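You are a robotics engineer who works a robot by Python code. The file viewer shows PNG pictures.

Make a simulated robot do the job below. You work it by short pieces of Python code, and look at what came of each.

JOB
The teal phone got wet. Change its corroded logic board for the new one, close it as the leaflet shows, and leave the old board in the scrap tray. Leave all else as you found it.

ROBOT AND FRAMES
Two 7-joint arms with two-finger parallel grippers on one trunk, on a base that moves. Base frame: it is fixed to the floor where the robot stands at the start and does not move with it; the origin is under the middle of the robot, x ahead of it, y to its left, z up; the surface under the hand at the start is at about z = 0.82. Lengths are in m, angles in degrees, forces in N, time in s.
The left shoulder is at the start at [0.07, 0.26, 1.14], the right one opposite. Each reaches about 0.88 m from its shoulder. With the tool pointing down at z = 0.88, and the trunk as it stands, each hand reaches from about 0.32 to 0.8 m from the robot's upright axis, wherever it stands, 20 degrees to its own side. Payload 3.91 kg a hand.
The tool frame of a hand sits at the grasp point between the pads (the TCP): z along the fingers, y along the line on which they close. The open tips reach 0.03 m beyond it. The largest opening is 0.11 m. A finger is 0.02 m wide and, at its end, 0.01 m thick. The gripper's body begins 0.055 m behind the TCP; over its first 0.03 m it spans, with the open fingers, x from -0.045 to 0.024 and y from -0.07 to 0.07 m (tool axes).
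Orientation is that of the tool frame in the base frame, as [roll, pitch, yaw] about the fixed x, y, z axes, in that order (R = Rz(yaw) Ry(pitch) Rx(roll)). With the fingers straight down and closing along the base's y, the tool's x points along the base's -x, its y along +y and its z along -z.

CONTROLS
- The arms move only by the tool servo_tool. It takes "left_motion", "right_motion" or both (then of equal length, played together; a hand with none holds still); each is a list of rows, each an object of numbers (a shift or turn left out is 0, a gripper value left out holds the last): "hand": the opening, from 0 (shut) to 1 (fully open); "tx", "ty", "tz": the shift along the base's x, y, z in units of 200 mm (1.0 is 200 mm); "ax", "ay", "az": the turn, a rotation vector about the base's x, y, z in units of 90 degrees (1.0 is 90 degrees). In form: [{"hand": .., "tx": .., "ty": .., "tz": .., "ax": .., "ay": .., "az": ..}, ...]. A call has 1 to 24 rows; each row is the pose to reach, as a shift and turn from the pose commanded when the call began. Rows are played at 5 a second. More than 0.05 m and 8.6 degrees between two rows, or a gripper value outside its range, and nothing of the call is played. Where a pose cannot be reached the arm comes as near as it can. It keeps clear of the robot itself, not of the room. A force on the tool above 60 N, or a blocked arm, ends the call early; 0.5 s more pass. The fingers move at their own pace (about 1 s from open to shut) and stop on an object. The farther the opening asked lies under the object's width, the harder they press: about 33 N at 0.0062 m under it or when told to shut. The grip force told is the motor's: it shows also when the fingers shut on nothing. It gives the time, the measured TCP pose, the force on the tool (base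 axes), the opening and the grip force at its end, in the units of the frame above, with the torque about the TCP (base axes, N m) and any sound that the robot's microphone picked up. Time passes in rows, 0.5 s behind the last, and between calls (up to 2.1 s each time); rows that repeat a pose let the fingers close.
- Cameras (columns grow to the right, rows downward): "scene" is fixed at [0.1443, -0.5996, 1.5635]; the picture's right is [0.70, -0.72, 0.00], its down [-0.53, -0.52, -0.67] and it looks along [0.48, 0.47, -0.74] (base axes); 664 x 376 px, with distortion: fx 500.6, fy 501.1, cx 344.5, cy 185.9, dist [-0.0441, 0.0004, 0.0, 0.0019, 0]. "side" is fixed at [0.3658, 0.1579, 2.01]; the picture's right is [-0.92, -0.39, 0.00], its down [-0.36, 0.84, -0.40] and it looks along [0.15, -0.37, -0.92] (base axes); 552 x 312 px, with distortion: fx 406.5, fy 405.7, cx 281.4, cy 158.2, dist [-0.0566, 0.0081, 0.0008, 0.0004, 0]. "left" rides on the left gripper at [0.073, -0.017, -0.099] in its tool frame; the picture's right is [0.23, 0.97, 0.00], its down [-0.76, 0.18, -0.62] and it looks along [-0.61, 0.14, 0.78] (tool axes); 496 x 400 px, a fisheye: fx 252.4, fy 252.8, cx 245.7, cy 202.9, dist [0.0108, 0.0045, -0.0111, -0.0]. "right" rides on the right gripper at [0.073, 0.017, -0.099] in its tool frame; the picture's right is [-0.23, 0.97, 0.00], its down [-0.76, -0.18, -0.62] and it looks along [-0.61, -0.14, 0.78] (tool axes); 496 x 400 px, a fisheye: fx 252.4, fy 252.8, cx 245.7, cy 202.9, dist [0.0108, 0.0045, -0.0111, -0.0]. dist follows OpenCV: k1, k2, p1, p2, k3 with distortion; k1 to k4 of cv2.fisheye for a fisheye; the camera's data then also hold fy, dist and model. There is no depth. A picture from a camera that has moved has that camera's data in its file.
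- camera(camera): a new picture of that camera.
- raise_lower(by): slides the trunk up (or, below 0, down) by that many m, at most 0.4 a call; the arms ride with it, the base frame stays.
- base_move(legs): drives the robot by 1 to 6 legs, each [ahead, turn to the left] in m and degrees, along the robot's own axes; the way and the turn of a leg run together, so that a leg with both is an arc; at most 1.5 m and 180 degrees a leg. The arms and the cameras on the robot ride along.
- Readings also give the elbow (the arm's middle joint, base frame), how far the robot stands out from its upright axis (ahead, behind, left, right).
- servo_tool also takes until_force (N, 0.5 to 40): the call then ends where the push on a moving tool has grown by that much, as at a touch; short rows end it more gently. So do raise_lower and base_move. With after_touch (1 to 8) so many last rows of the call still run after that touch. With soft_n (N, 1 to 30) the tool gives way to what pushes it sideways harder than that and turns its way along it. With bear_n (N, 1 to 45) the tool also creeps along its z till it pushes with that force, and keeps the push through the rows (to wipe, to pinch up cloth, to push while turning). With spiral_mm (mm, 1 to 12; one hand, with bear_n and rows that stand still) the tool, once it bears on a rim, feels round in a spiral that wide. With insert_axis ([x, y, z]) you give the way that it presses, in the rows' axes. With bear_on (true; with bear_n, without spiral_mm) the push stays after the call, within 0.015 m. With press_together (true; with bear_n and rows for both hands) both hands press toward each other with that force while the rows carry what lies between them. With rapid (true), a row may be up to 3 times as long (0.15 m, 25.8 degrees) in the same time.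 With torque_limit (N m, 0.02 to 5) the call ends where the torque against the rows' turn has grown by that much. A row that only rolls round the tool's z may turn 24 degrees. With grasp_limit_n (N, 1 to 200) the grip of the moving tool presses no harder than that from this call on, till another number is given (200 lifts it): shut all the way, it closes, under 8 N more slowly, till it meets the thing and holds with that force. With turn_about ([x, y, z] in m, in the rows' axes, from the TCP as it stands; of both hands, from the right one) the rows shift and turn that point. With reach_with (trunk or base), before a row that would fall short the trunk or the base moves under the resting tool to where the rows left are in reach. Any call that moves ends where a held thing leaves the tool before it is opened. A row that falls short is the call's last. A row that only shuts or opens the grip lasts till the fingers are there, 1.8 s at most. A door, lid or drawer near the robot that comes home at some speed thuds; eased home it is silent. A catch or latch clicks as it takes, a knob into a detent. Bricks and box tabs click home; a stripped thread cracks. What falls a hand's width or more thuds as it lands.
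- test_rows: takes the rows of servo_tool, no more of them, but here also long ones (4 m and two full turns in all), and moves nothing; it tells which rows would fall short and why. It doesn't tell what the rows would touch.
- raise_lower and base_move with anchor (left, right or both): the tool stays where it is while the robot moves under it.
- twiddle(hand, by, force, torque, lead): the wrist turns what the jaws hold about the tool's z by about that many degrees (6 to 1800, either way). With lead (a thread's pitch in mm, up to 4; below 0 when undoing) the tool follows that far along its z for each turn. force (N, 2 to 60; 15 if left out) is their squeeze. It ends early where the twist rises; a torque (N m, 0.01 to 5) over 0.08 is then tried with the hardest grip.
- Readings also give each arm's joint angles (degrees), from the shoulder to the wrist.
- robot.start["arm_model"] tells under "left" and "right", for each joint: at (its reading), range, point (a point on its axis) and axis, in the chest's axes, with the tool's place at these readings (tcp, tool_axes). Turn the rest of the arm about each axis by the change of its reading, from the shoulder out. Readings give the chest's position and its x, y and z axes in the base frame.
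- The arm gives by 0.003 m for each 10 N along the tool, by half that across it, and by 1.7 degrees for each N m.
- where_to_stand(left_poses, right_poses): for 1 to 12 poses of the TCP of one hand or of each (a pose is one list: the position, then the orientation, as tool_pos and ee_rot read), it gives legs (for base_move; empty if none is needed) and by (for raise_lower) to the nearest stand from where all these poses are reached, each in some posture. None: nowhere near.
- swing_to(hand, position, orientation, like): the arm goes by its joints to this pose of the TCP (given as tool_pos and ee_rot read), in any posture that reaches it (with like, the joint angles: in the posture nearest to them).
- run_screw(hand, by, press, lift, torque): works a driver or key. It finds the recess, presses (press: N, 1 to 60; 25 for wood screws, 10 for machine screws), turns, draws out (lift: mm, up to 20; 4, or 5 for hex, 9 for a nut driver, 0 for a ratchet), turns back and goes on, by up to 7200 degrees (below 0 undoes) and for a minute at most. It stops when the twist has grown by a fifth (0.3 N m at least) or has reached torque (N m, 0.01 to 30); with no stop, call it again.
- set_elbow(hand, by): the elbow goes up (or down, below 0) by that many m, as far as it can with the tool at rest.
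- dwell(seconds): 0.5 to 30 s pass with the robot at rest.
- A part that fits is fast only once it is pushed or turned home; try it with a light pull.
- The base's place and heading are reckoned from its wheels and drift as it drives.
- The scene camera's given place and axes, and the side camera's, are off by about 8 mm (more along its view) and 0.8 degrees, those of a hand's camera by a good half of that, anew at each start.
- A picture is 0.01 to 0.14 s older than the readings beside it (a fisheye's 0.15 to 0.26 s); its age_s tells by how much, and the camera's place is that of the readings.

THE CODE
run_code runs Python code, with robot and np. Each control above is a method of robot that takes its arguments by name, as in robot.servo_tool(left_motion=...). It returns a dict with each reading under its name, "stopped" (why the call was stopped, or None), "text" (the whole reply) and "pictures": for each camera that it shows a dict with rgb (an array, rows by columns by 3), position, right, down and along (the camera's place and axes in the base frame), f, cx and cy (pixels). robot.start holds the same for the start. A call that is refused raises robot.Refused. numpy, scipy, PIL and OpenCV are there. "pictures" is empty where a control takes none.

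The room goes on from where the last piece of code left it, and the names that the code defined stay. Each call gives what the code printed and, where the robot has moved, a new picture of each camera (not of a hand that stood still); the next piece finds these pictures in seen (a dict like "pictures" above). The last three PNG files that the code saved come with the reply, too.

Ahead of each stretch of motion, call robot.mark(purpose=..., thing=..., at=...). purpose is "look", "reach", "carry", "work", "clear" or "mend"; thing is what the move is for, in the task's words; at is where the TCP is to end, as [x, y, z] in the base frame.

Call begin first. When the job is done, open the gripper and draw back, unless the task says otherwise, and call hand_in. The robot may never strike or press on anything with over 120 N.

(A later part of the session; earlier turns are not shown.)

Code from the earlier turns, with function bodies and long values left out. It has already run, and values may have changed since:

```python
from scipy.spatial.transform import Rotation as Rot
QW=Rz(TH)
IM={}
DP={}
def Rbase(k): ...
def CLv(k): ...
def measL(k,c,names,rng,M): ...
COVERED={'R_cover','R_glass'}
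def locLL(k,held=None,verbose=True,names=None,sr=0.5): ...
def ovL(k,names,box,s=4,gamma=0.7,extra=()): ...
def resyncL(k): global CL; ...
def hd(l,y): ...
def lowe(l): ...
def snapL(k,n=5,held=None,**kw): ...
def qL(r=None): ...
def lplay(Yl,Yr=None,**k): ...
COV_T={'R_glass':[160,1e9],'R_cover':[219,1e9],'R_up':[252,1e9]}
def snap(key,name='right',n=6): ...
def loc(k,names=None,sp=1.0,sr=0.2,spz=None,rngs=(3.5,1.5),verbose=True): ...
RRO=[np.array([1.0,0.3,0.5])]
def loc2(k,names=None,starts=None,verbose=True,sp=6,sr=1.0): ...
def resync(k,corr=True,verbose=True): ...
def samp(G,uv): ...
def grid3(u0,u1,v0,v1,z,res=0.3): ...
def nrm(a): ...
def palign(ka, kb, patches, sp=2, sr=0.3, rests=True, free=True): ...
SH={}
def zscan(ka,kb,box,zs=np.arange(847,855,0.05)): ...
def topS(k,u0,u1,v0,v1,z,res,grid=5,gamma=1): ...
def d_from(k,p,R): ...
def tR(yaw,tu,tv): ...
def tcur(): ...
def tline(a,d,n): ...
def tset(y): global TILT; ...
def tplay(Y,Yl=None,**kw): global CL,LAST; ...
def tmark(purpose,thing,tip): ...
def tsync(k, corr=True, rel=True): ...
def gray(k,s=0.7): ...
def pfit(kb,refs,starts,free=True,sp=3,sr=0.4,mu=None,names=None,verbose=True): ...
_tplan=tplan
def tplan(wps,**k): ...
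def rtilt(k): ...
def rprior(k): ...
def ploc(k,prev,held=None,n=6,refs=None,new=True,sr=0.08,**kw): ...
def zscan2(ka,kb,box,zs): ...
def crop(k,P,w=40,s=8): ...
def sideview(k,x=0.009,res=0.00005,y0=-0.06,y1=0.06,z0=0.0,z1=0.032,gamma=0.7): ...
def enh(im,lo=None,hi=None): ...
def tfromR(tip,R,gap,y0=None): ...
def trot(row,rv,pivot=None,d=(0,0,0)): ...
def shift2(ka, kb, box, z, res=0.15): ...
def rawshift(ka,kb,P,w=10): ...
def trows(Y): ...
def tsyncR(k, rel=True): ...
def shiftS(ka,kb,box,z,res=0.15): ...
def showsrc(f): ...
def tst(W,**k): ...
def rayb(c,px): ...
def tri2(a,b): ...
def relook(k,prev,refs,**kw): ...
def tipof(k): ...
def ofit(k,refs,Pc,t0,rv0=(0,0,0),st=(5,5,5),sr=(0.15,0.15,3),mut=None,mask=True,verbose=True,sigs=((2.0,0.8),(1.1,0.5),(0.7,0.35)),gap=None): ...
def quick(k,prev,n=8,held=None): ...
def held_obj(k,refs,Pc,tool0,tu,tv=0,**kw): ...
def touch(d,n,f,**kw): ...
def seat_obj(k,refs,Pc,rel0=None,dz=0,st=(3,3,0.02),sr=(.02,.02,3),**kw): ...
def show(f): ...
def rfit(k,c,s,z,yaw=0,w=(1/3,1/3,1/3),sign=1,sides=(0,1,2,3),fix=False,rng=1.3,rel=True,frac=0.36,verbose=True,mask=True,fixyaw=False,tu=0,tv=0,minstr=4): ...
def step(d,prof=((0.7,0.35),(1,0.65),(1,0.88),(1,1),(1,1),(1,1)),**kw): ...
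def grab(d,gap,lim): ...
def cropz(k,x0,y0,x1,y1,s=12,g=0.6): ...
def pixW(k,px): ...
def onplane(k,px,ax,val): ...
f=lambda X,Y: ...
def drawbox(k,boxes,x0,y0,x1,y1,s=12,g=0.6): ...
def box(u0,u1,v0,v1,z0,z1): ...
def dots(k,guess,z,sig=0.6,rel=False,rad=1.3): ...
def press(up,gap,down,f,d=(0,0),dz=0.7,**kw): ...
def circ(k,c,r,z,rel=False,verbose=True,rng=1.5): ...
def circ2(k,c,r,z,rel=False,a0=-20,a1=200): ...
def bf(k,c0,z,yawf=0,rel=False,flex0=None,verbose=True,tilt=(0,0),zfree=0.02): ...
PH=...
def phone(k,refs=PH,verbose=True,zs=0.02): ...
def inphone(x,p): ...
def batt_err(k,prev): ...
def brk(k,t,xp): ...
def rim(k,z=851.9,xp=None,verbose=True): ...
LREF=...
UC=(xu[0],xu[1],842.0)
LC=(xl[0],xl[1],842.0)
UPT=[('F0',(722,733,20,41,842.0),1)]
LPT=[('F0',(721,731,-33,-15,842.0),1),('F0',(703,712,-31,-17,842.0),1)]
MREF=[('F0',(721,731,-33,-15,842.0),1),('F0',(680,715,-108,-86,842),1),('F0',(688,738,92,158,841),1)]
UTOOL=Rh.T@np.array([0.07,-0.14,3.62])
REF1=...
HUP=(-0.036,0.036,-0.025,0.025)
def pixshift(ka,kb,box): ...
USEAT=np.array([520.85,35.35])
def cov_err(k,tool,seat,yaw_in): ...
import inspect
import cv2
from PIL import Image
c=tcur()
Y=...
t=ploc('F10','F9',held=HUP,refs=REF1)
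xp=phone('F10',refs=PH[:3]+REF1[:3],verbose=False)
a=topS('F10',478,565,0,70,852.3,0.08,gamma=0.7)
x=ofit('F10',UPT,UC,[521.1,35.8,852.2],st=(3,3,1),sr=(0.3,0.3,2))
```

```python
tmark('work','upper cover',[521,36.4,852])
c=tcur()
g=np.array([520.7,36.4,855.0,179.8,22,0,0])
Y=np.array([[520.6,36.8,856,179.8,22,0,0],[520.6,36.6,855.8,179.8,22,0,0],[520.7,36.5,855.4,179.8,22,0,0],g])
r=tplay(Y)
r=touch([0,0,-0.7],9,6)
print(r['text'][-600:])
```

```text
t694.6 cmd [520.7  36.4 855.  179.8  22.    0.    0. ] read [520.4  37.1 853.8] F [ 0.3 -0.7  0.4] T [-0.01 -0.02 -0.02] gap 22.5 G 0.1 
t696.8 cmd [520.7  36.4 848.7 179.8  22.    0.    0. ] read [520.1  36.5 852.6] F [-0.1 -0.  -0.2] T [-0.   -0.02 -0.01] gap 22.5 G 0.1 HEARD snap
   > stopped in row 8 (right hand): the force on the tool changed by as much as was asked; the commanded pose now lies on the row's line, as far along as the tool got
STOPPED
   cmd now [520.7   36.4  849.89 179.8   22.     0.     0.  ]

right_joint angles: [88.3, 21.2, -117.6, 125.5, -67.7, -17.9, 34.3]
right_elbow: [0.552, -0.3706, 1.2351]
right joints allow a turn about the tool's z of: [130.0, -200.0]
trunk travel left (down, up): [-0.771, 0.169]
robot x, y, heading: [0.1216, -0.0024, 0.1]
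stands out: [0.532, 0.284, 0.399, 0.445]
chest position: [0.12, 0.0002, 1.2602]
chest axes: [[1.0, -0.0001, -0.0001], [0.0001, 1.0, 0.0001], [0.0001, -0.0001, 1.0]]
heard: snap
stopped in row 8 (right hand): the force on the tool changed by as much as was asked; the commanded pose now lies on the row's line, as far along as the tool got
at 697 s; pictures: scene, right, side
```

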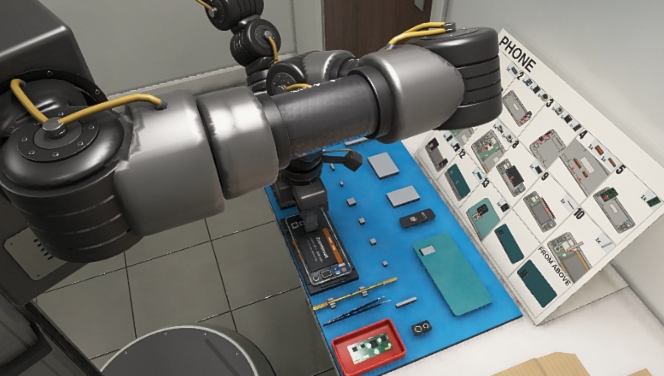

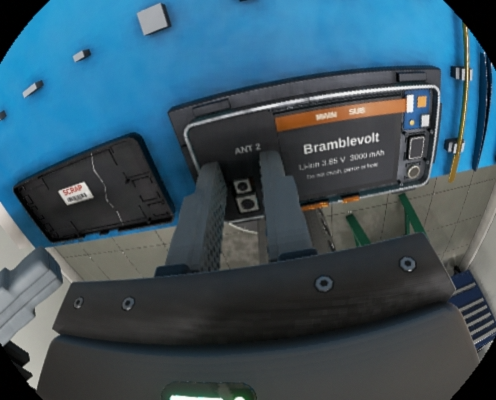

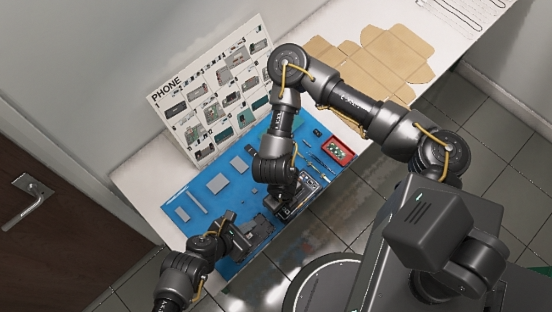

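```python
tset(np.array([520.5,36.2,852.9,179.8,22,0,0]))
t=ploc('F11','F10',refs=REF1); print(t)
tsync('F11',corr=False,rel=False); print(tcur())
xp=phone('F11',refs=PH[:3]+REF1[:3],verbose=True); xr=rim('F11',852.3,xp=xp)
x=ofit('F11',UPT,UC,[521.1,35.8,852.2],st=(3,3,1),sr=(0.3,0.3,2))
a=topS('F11',478,565,-95,-50,851,0.08,gamma=0.7); Image.fromarray(a).save('c.png')
a=topS('F0',670,755,-50,5,842,0.08,gamma=0.7); Image.fromarray(a).save('b.png')
print([k for k in IM.keys()][-80:])
print(COV_T, COVERED)
print(MREF)
```

```text
F11 tip [521.6   36.25 851.99] rel [521.35  35.48] tilt [ 0.08 -0.07  0.15] rms 0.28 (18513) edges 54/64
[521.59977467  36.24918997 851.99048485]
   sync [ 1.1   0.05 -0.91] corr [0. 0.]
[521.59977467  36.24918997 851.99048485 179.8         22.           0.           0.        ]
   F11 phone shift [0.27 0.77] z 850.00 yaw -0.06 SH [0.25 0.77]
   F11 rim c [520.88 -13.88] yaw 0.08 size [ 69.93 148.86] n [65, 6, 28, 27] mad 0.04 in phone frame [520.61 -14.66] yaw 0.14
   F11 obj [521.45  35.9  853.05] rot [-0.01  0.03 -0.6 ] obj-tip [-0.15 -0.35  1.06] tool [-0.15  0.34 -1.06] rms 0.33 n 1581/1
['z9', 'z10', 'z11', 'z12', 'z13', 'z14', 'z15', 'z16', 'z17', 'z18', 'z19', 'z20', 'a0', 'A1', 'A2', 'A3', 'A4', 'A5', 'A6', 'A7', 'B0_', 'B1_', 'B2_', 'B3_', 'B4_', 'B5_', 'B6_', 'B7_', 'B8_', 'B9_', 'C0', 'C1', 'C2', 'C3', 'C4', 'C5', 'C6', 'C7', 'C8', 'D0', 'D1', 'D2', 'D3', 'D4', 'D5', 'D6', 'D7', 'D8', 'D9', 'D10', 'D11', 'D12', 'E0', 'E1', 'E1b', 'E2', 'E3', 'E4', 'E5', 'E6', 'E7', 'E8', 'E9', 'E10', 'E11', 'E12', 'E13', 'F0', 'F1', 'F1b', 'F2', 'F3', 'F4', 'F5', 'F6', 'F7', 'F8', 'F9', 'F10', 'F11']
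{'R_glass': [160, 1000000000.0], 'R_cover': [219, 1000000000.0], 'R_up': [252, 681.6], 'R_low': [301, 1000000000.0], 's1': [366, 620.6], 's2': [385, 604.8], 'R_brk': [427, 662.4], 'R_batt': [463, 641.3], 's4': [494, 591.6], 's3': [512, 573.5]} {'R_glass', 'R_cover', 'R_low'}
[('F0', (721, 731, -33, -15, 842.0), 1), ('F0', (680, 715, -108, -86, 842), 1), ('F0', (688, 738, 92, 158, 841), 1)]
at 697 s; pictures: c.png, b.png
```

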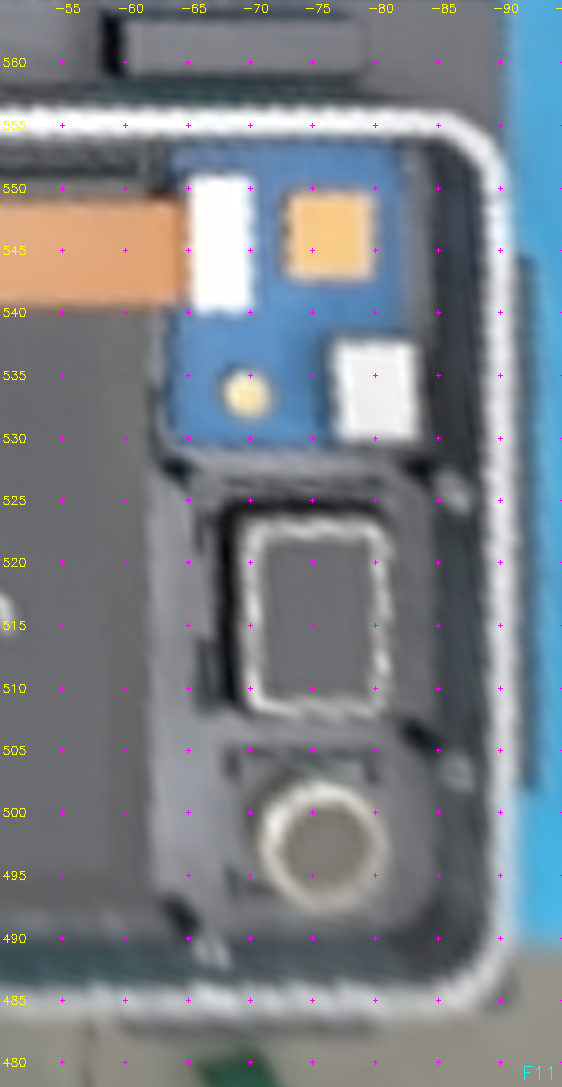

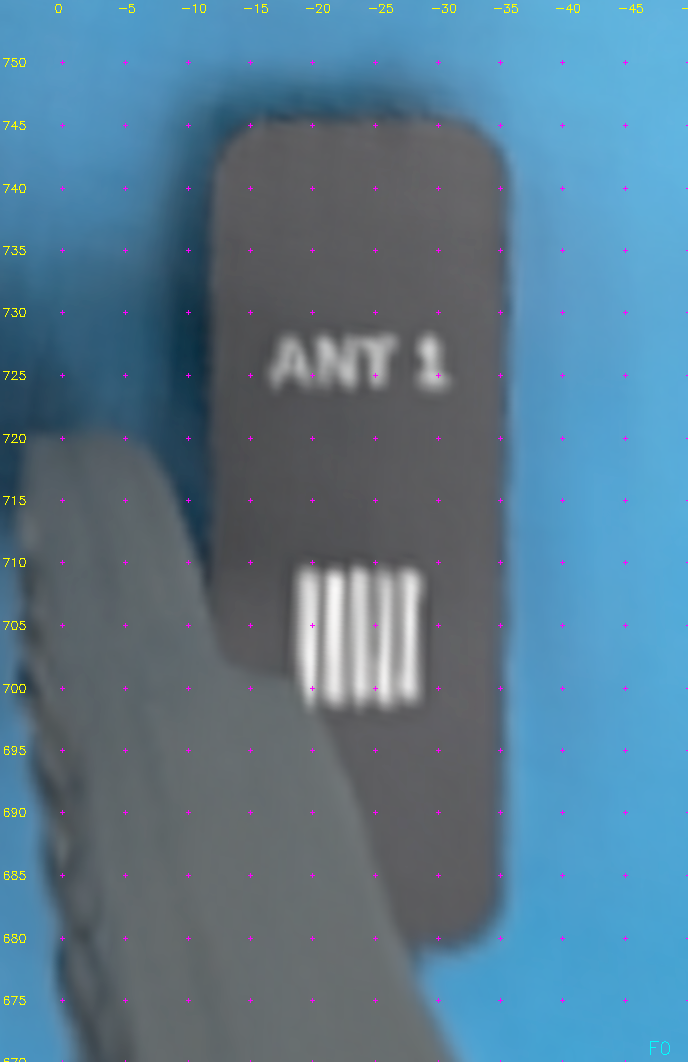

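```python
for k in ['E13','F0','F1','F1b','F2','F3','F4','F5','F6']:
    try:
        print(k, tipof(k)[0].round(2), DP[k].round(2), 'gap',IM[k]['read']['right_finger_gap'], IM[k]['cmd'][0]*1000)
    except Exception as e: print(k,e)
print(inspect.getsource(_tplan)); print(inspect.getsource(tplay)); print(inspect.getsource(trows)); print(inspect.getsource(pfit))
print(LREF)
```

```text
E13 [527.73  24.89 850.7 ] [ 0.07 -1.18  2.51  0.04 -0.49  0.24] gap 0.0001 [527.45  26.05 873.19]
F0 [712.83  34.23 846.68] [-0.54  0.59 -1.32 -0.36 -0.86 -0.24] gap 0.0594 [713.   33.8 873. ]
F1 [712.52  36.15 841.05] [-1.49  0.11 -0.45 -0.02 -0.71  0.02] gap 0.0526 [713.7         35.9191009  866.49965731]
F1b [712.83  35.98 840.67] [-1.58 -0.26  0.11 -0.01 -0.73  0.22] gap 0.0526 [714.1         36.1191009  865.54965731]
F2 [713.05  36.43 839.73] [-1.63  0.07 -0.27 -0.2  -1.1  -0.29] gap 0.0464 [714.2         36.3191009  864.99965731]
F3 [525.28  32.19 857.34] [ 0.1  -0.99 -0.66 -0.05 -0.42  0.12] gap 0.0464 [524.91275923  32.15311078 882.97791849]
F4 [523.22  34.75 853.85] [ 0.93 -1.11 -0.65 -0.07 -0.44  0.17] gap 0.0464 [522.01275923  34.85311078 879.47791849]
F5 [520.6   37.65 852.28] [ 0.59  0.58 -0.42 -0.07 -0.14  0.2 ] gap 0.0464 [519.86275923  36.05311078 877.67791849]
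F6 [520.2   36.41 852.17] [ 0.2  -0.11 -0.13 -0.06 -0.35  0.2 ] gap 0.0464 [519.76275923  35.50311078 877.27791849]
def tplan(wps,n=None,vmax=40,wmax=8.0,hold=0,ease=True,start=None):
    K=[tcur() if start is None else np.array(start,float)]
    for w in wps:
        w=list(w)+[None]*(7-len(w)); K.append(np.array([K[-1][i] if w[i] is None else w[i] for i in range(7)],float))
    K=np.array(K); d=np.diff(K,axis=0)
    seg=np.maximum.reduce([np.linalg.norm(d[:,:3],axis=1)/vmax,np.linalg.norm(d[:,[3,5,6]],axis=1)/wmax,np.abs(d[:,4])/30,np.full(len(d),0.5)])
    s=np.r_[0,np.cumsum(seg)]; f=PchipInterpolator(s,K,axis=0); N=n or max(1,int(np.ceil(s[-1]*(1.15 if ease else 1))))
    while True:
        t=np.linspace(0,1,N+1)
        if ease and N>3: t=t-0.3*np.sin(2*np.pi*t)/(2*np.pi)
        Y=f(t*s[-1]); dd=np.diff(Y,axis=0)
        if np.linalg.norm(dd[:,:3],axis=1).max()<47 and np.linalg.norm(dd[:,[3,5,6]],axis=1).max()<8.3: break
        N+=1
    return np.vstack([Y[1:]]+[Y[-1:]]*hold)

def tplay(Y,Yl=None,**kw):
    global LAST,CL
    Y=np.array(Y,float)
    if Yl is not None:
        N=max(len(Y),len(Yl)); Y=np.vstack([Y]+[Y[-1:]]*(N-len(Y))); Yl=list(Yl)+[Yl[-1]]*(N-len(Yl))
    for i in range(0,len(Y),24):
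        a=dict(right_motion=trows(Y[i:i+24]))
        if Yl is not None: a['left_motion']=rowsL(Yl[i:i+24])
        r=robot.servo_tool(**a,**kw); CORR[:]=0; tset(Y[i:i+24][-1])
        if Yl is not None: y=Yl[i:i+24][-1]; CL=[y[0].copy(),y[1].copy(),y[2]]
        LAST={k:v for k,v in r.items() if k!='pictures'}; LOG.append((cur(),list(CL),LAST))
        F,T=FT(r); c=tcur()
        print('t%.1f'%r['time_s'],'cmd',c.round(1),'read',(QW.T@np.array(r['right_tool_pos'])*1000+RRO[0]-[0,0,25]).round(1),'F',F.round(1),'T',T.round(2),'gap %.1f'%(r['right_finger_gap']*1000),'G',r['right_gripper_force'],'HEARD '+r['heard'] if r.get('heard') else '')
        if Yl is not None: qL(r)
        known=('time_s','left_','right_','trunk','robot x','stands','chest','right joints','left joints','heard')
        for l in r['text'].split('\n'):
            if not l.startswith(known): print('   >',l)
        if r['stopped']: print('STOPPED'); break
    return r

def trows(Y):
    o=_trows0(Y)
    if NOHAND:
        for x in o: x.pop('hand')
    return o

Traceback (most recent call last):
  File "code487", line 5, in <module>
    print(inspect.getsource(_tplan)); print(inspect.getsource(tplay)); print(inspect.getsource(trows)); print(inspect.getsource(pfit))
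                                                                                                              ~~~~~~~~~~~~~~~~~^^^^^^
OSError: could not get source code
at 697 s; pictures: none, as the robot has not moved
```

```python
tmark('reach','lower cover',[713,-23.6,840])
Y=tplan([[530,33,863,180,26,0,0],[620,5,872,180,34,0,0],[703,-21.5,860,180,34,0,0],[711.5,-23.0,846.5,179.8,34,0,0]],vmax=27,hold=2)
print(len(Y)); r=tplay(Y)
print(LREF)
t=ploc('G0','F11',refs=MREF); print(t)
x=ofit('G0',LPT,LC,list(LC),st=(3,3,0.3),sr=(0.3,0.3,2))
a=topS('G0',670,755,-60,15,842,0.08,gamma=0.7); Image.fromarray(a).save('b.png')
```

```text
12
t699.3 cmd [711.5 -23.  846.5 179.8  34.    0.    0. ] read [709.3 -23.1 846.3] F [ 0.1  0.5 -0.2] T [-0.01  0.01  0.01] gap 34.1 G 0.1 
[('D4', (722, 732, 18, 36, 842.1), 1), ('D4', (696, 712, -33, -17, 842.1), 1), ('D4', (720, 731, -34, -15, 842.1), 1), ('B0_', (680, 715, -108, -86, 842), 1)]
   G0 tip [709.65 -22.3  845.93] rel [709.65 -22.3 ] tilt [-0.19 -0.77 -0.01] rms 0.48 (26590) edges 188/224
[709.64672111 -22.3033808  845.92667356]
   G0 obj [712.54 -23.41 842.02] rot [0.01 0.06 0.3 ] obj-tip [ 2.9  -1.11 -3.91] tool [2.85 1.09 3.95] rms 0.38 n 2548/2
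at 699 s; pictures: scene, right, side, b.png
```

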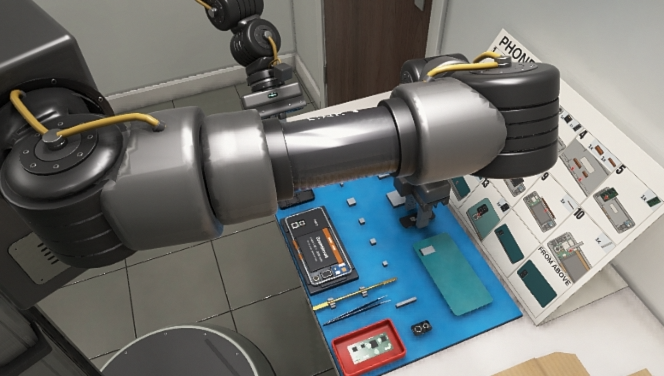

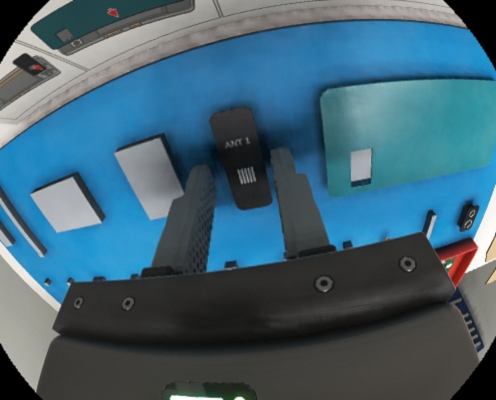

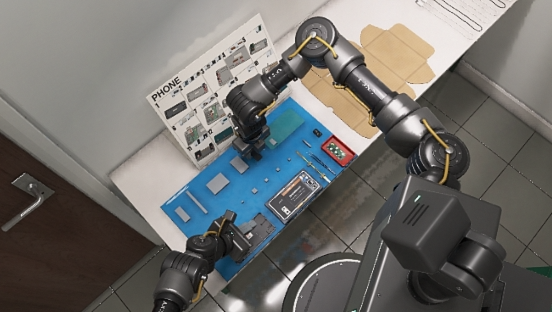

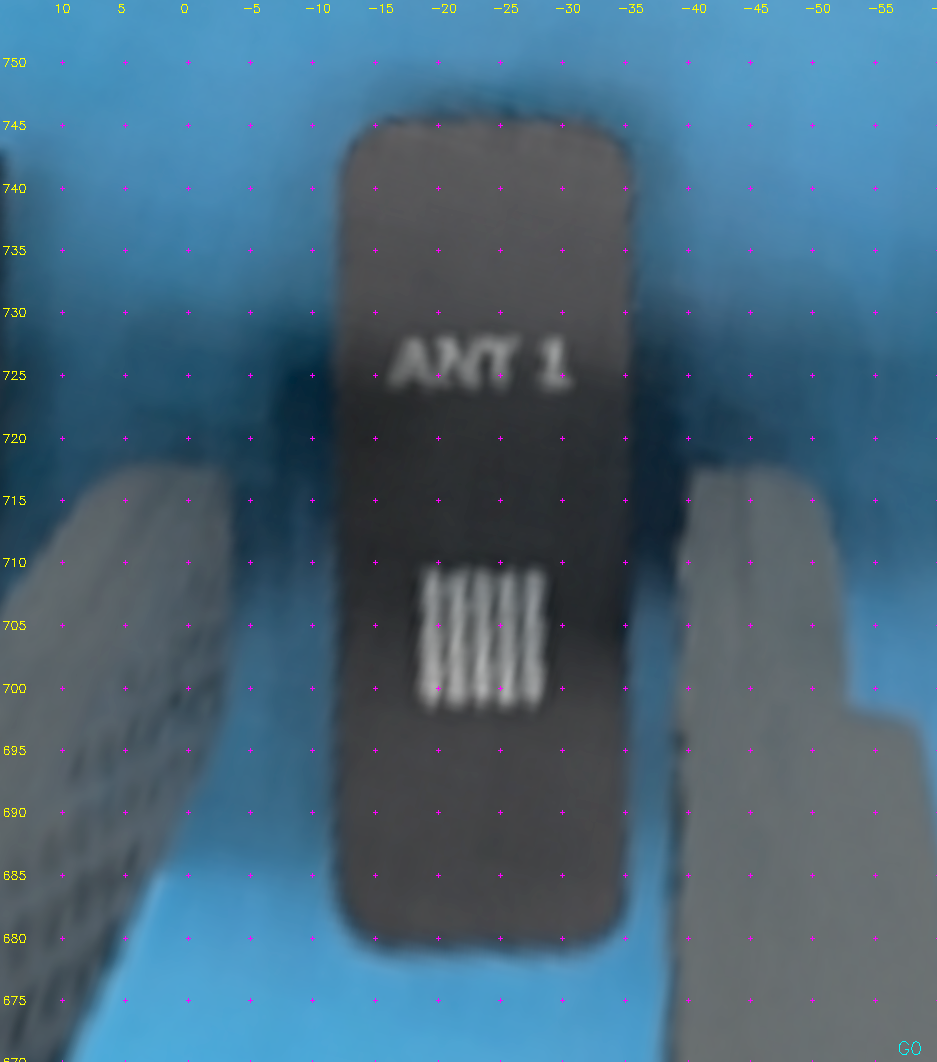

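```python
y=rfit('G0',(712.5,-23.5),(66.8,24),841.9,yaw=-0.2,w=(1,0,-1)); print(y)
r=step([2.7,-1.15,-5.7,0,-3.5,0.2,0.8],prof=((0.5,0.4),(0.85,0.75),(1,0.95),(1,1),(1,1),(1,1),(1,1)))
MREF2=[('G0',(721,731,-33,-15,842.0),1),('G0',(697,712,-31,-17,842.0),1),('G0',(680,715,-108,-86,842),1),('G0',(688,738,15,55,841),1)]
t=ploc('G1','G0',refs=MREF2); print(t)
```

```text
G0 c [712.11 -23.6 ] yaw -0.30 size [67.08 23.8 ] edges u 678.58..745.65 v -35.50..-11.70 n [28, 80, 28, 74] mad 0.05
[712.1143727  -23.59821488  -0.29677062  67.0781552   23.80274357]
t700.8 cmd [714.2 -24.2 840.8 179.8  30.5   0.2   0.8] read [714.5 -24.3 841.5] F [ 0.2  0.3 -0.2] T [ 0.02 -0.02  0.01] gap 30.3 G 0.0 
   G1 tip [712.82 -23.52 840.42] rel [712.82 -23.52] tilt [-0.03 -0.68  0.05] rms 0.21 (16600) edges 197/219
[712.81999297 -23.51815448 840.41670462]
at 701 s; pictures: scene, right, side
```

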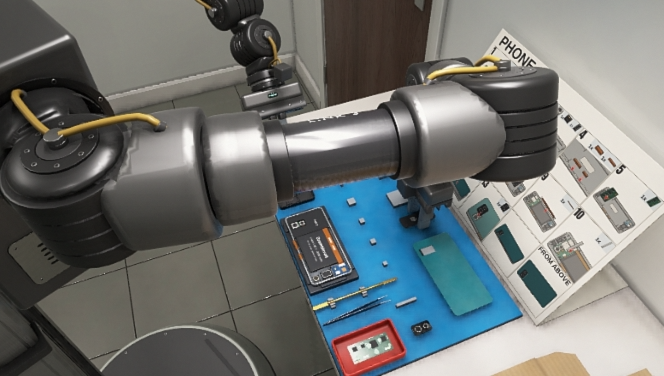

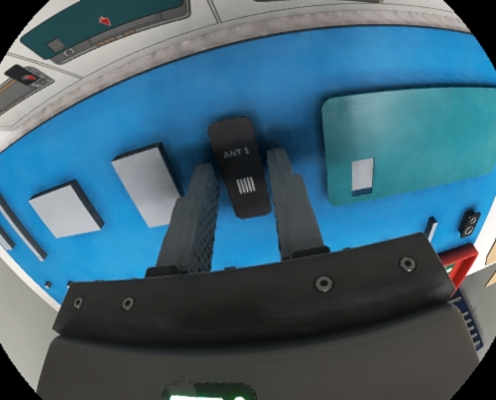

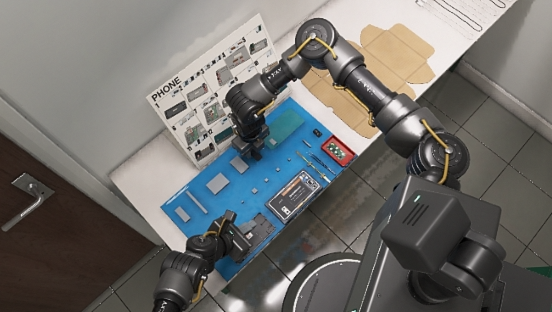

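```python
c=tcur(); tg=c+[-0.1,0,-0.55,0,0,0,0]; g=tg.copy(); g[4]=22
r=tplay(np.array([tg,tg,tg,tg,g]),grasp_limit_n=6)
r=robot.dwell(seconds=0.6); print(r['right_finger_gap'],r['right_gripper_force'])
HLO=(-0.036,0.036,-0.014,0.014)
t=ploc('G2','G1',held=HLO,refs=MREF2[2:]); print(t)
LPT2=[('G0',(721,731,-33,-15,842.0),1),('G0',(697,712,-31,-17,842.0),1)]; LC2=(712.2,-23.58,842.0)
x=ofit('G2',LPT2,LC2,list(LC2),st=(3,3,1),sr=(3,1,2))
x=ofit('G1',LPT2,LC2,list(LC2),st=(3,3,1),sr=(3,1,2))
Image.fromarray(cv2.resize(IM['G2']['rgb'].astype(np.uint8)[90:270,140:360],None,fx=6,fy=6,interpolation=cv2.INTER_CUBIC)).save('a.png')
```

```text
t702.4 cmd [714.1 -24.2 840.2 179.8  22.    0.2   0.8] read [714.  -24.6 840.7] F [-0.   0.1 -0.2] T [0.03 0.   0.  ] gap 23.5 G 4.4 
0.0235 4.6
   G2 tip [712.14 -24.   840.11] rel [712.14 -24.  ] tilt [-0.03 -0.68  0.05] rms 0.20 (15162) edges 202/223
[712.13536132 -24.00466106 840.11151584]
   G2 obj [712.41 -24.13 843.  ] rot [-3.31 -1.3   0.04] obj-tip [ 0.27 -0.12  2.89] tool [ 0.26  0.11 -2.89] rms 0.25 n 3134/2
   G1 obj [712.09 -23.53 841.85] rot [ 0.38 -1.22 -0.12] obj-tip [-0.73 -0.01  1.43] tool [-0.73  0.01 -1.43] rms 0.25 n 3228/2
at 703 s; pictures: scene, right, side, a.png
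```

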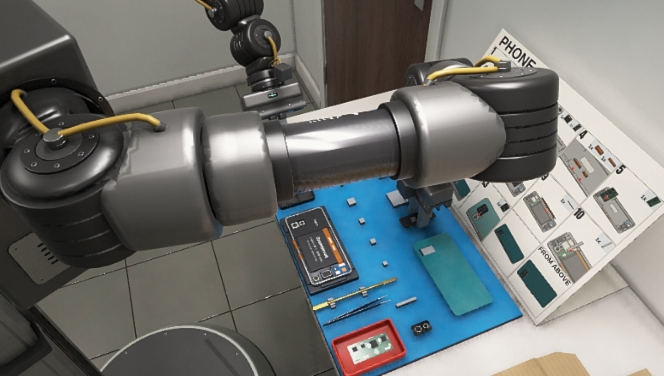

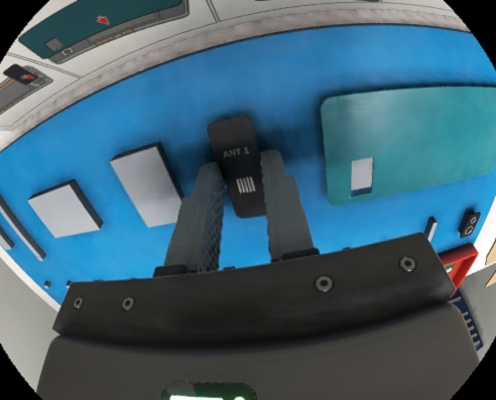

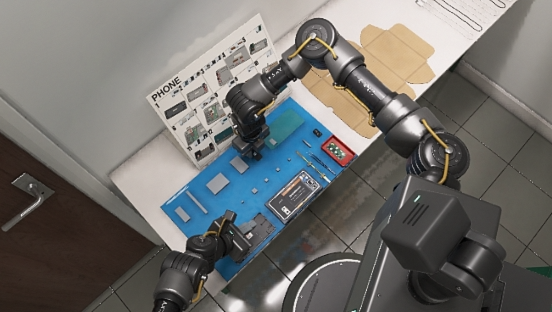

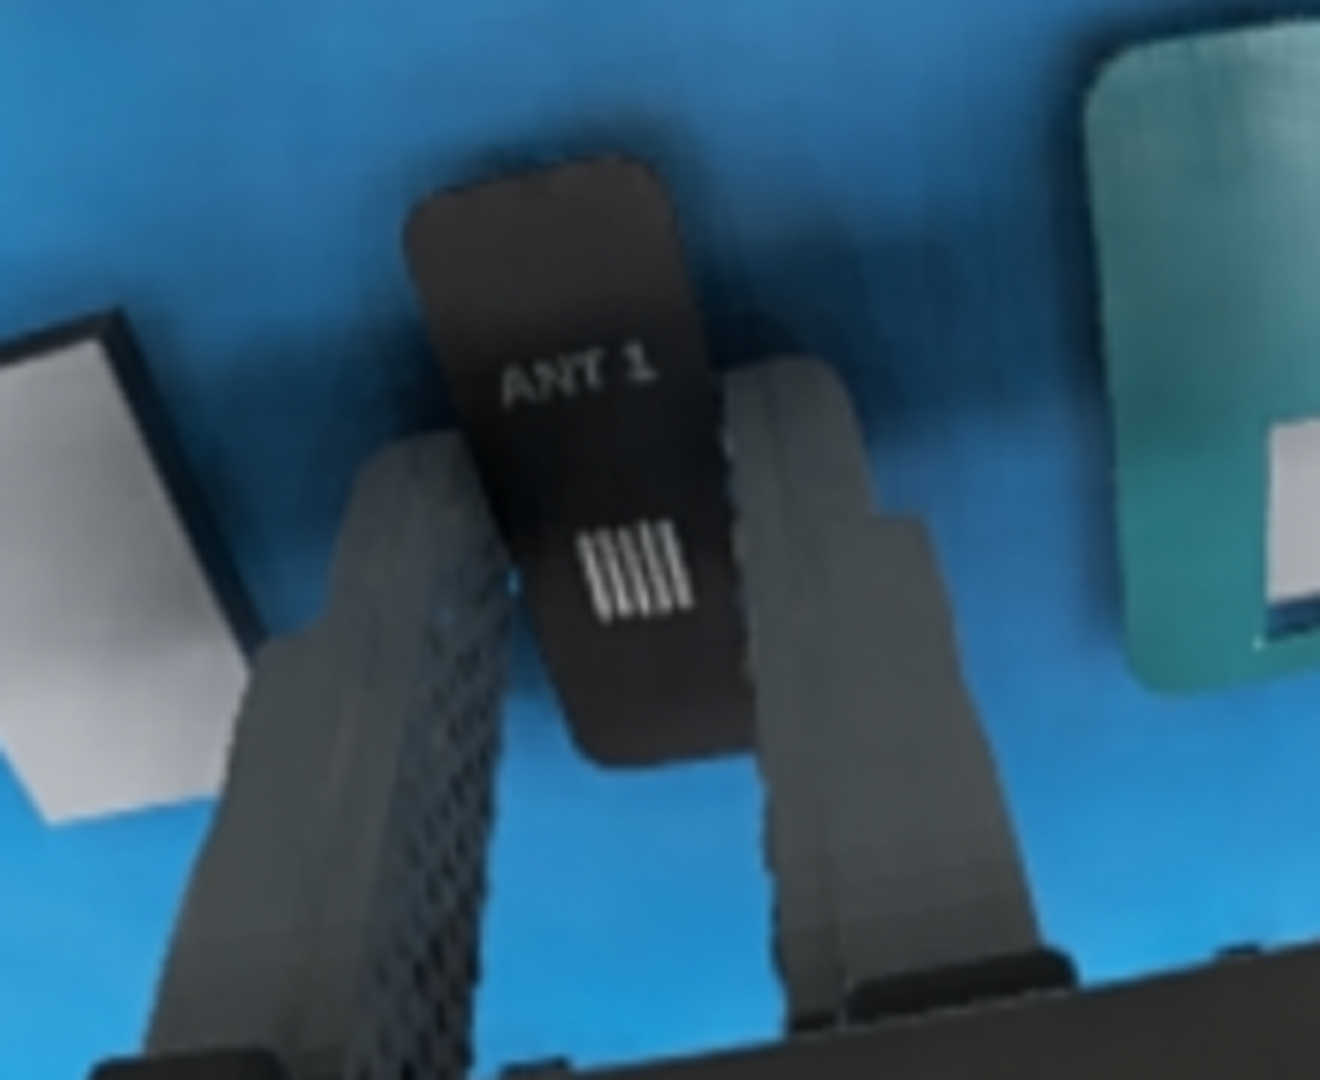

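```python
a=np.hstack([topS(k,672,752,-42,-6,842,0.06,gamma=0.7) for k in ['G1','G2']]); Image.fromarray(a).save('b.png')
for k in ['G1','G2']:
    y=rfit(k,(712.2,-23.8),(67,23.8),841.9,yaw=-0.2,w=(1,0,-1))
```

```text
G1 c [712.17 -23.58] yaw -0.10 size [67.06 23.77] edges u 678.64..745.70 v -35.46..-11.69 n [28, 77, 27, 38] mad 0.05
   G2 c [711.98 -24.14] yaw 0.14 size [67.06 23.71] edges u 678.45..745.51 v -35.99..-12.28 n [28, 30, 16, 17] mad 0.06
at 703 s; pictures: b.png
```

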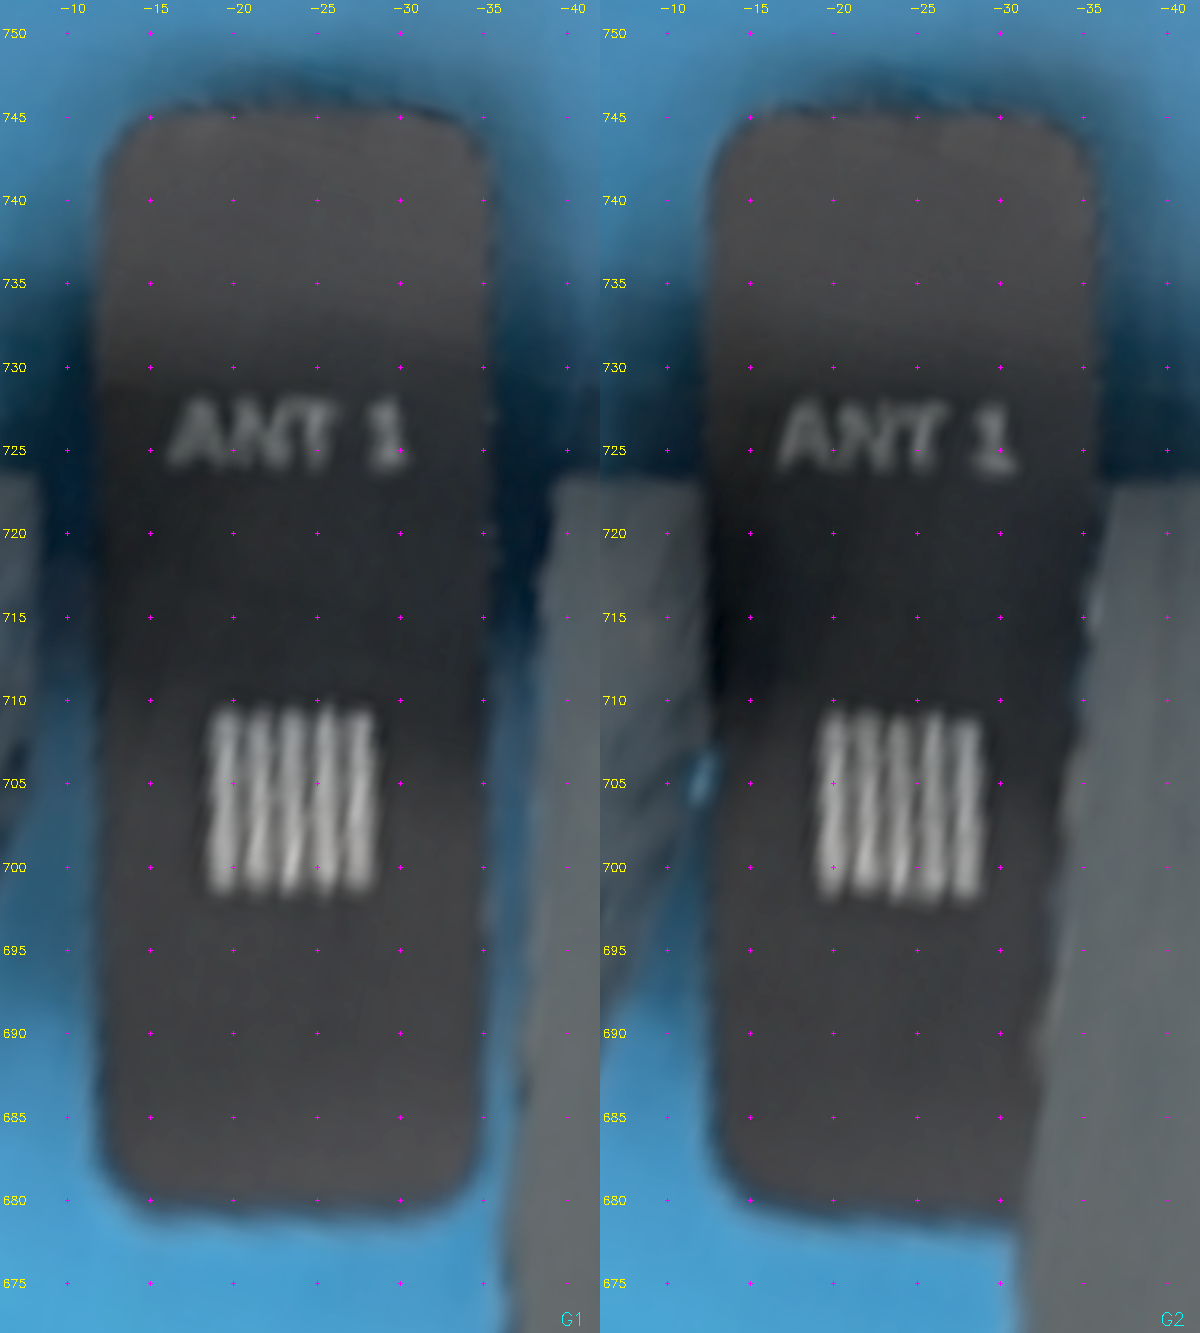

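```python
t=ploc('G2b','G2',held=HLO,refs=MREF2[2:]); print(t)
LPT3=[('G1',(723.5,730,-33,-15,842.0),1),('G1',(697,711,-31,-17,842.0),1),('G1',(738,748.5,-38,-9.5,841.7),1),('G1',(675.5,686,-29,-9,842.0),1)]
LC3=(712.25,-23.58,842.0)
for k in ['G0','G2','G2b']:
    x=ofit(k,LPT3,LC3,list(LC3),st=(3,3,2),sr=(5,2,2))
print(robot.dwell(seconds=0.5)['right_gripper_force'])
```

```text
G2b tip [712.13 -24.   840.11] rel [712.13 -24.  ] tilt [-0.03 -0.67  0.05] rms 0.20 (15162) edges 202/223
[712.13326157 -24.00373262 840.11160283]
   G0 obj [712.04 -23.52 841.46] rot [-0.    0.95  0.11] obj-tip [ 2.4  -1.21 -4.47] tool [2.34 1.19 4.51] rms 0.19 n 6928/4
   G2 obj [712.55 -24.21 843.09] rot [-3.48 -0.26  0.06] obj-tip [ 0.42 -0.2   2.98] tool [ 0.41  0.19 -2.98] rms 0.17 n 6603/4
   G2b obj [712.57 -24.21 843.12] rot [-3.47 -0.27  0.05] obj-tip [ 0.44 -0.21  3.01] tool [ 0.43  0.2  -3.01] rms 0.17 n 6604/4
4.2
at 704 s; pictures: scene, side
```

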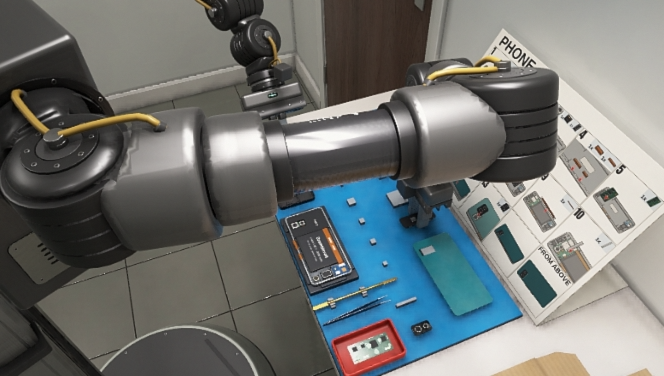

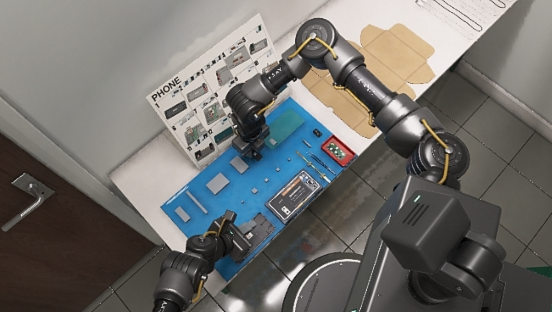

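```python
LTOOL=np.array([0.2,0.15,-2.6]); LSEAT2=(520.75,-75.6)
tmark('carry','lower cover',[520.8,-74.8,852.2])
Y=tplan([[712.5,-24.8,849,179.8,22,0.1,0.8],[690,-32,864,179.9,22,0,0.7],[600,-56,872,179.9,22,-0.7,0.6],[535,-69.5,864,179.9,22,-1.4,0.4],[524.5,-72.2,857.5,179.9,22,-1.5,0.4]],vmax=25,hold=2)
print(len(Y)); print(robot.test_rows(right_motion=trows(Y))['text'][:300])
r=tplay(Y)
COV_T['R_low'][1]=r['time_s']-2; COVERED.discard('R_low')
t=ploc('G3','G2',held=HLO,refs=REF1); print(t)
cov_err('G3',LTOOL,LSEAT2,0.03)
Image.fromarray(cv2.resize(IM['G3']['rgb'].astype(np.uint8),None,fx=3,fy=3,interpolation=cv2.INTER_CUBIC)).save('a.png')
```

```text
12
every row is in reach
t706.1 cmd [524.5 -72.2 857.5 179.9  22.   -1.5   0.4] read [523.7 -70.8 857.5] F [-0.1  0.3  0.5] T [ 0.02 -0.    0.02] gap 23.5 G 5.6 
   G3 tip [526.77 -70.24 856.79] rel [523.85 -90.05] tilt [-0.05 -0.35 -0.  ] rms 0.62 (8144) edges 24/30
[526.76848027 -70.24327224 856.7864974 ]
   G3 rim c [523.76   5.3 ] yaw -0.01 size [ 69.51 149.  ] n [55, 0, 13, 0] mad 0.03 in phone frame [520.81 -14.24] yaw -0.11
     cover err [  3.15 -14.27] top 859.39 yaw -0.17 (rim -0.06)
at 706 s; pictures: scene, right, side, a.png
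```

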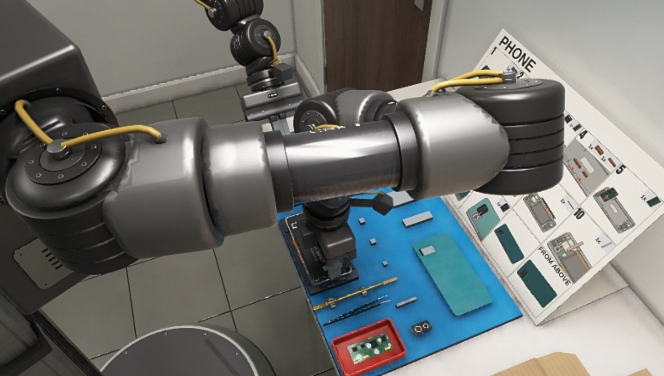

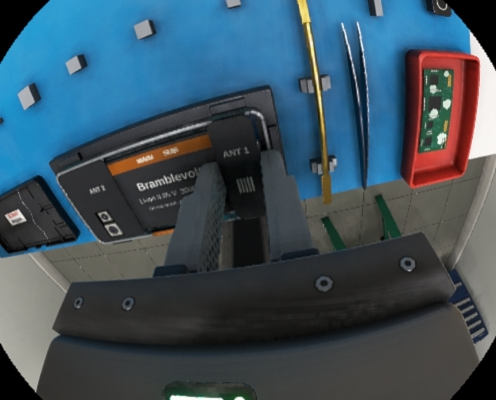

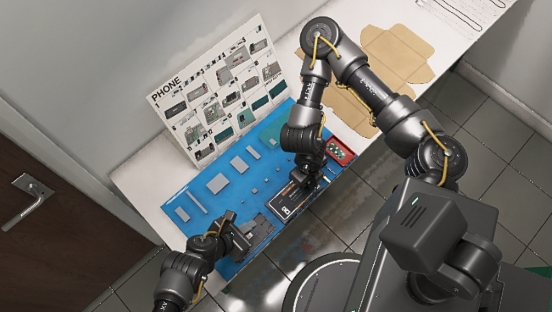

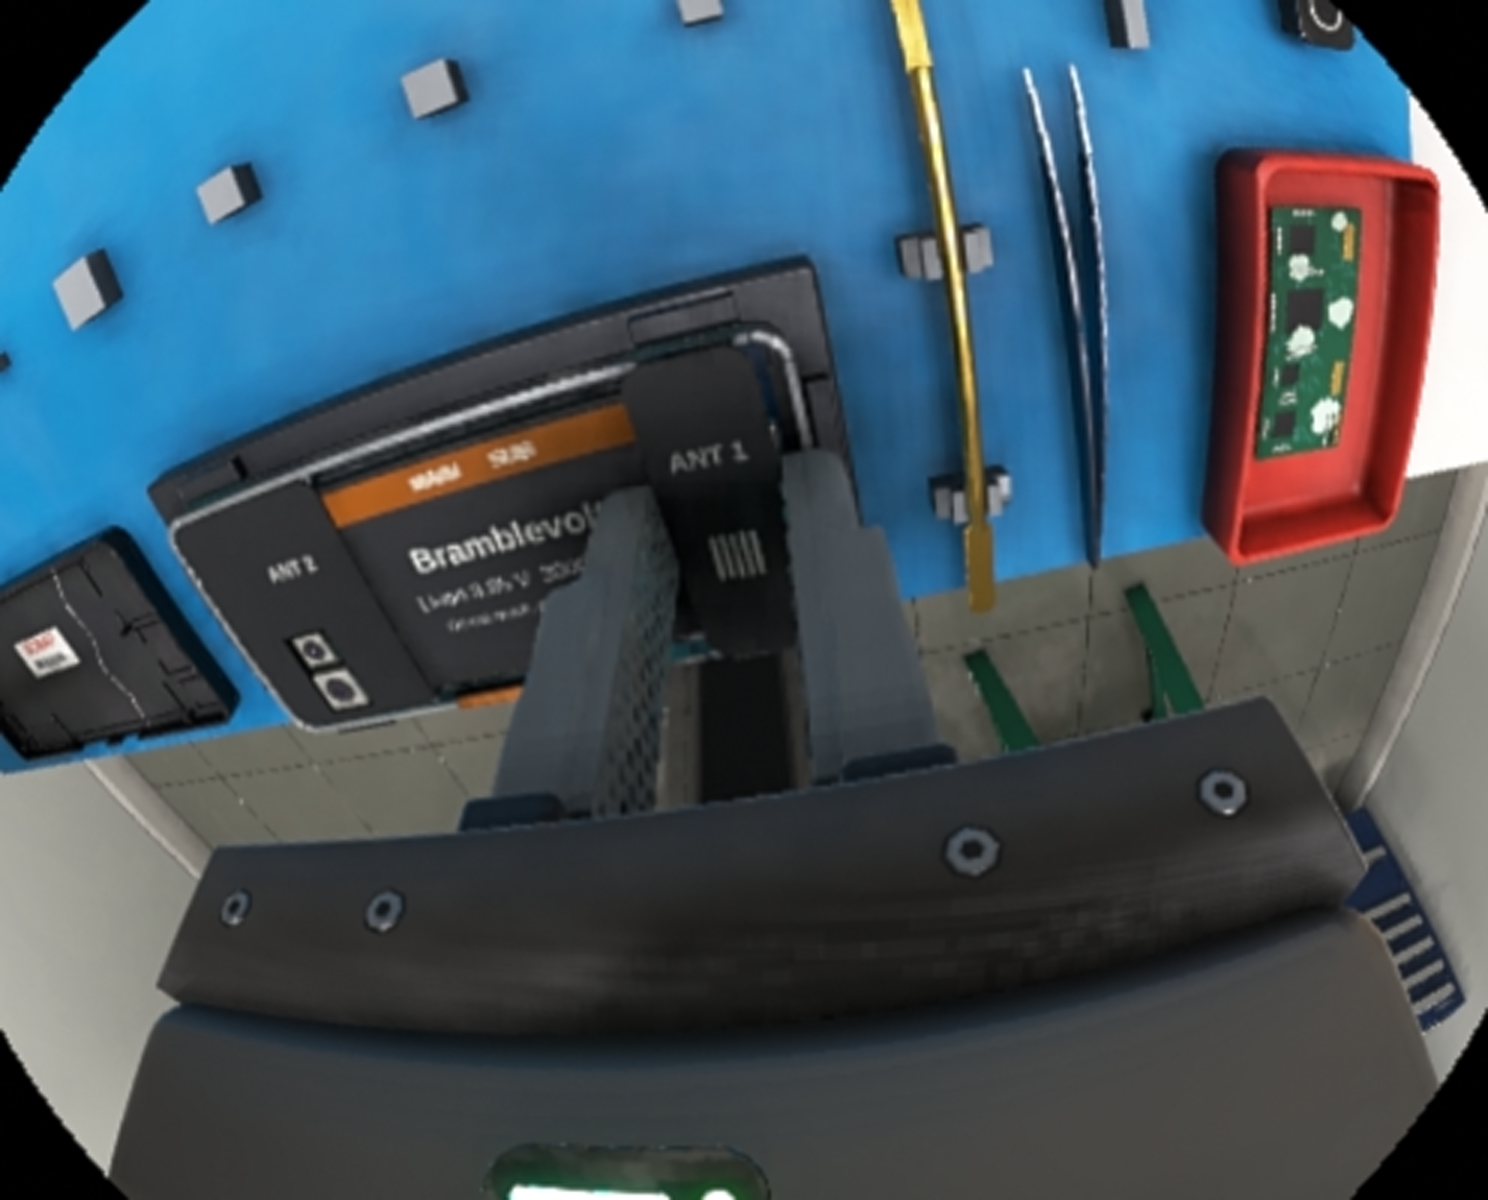

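```python
REF2=[('F11',(521,532,-32,-3,850.05)),('F11',(504,519,-30,-8,850.05)),('F11',(539,551,-50,0,850.65)),('F11',(553,558,-55,5,852.3)),('F10',(494,517,30,46,852.6)),('F10',(530,539,20,39,852.1))]
def ploc2(k,prev,held=None,refs=REF2,new=True,free=True,sp=3):
    if new: snap(k,n=6); IM[k]['held']=held
    mu=np.r_[0,0,0,rprior(k)]; rd_=IM[k]['read']
    Rm=Rot.from_rotvec(np.radians(mu[3:])).as_matrix()@Rbase(k)
    dp=QW.T@np.array(rd_['right_tool_pos'])*1000+RRO[0]-IM[k]['cmd'][0]*1000+Rm[:,2]*5+[0,0,5]
    S=[mu.copy(),np.r_[dp,mu[3:]]]; mu[:3]=dp*0.7
    return pfit(k,refs,S,sr=0.08,mu=mu,free=free,sp=sp)
SH['G3']=np.array([0.25,0.77])
t=ploc2('G3','F11',new=False); print(t,SH['G3'])
a=topS('G3',478,575,-100,0,852.3,0.08,gamma=0.7); Image.fromarray(a).save('c.png')
xr=rim('G3',852.3)
```

```text
G3 tip [524.04 -71.17 858.07] rel [524.27 -71.89] tilt [-0.04 -0.26  0.  ] rms 0.56 (12029) edges 74/87
[524.04190748 -71.16919724 858.06912137] [-0.2252834   0.71679484]
   G3 rim c [520.23 -13.39] yaw -0.07 size [ 70.28 149.01] n [50, 21, 9, 0] mad 0.02
at 706 s; pictures: c.png
```

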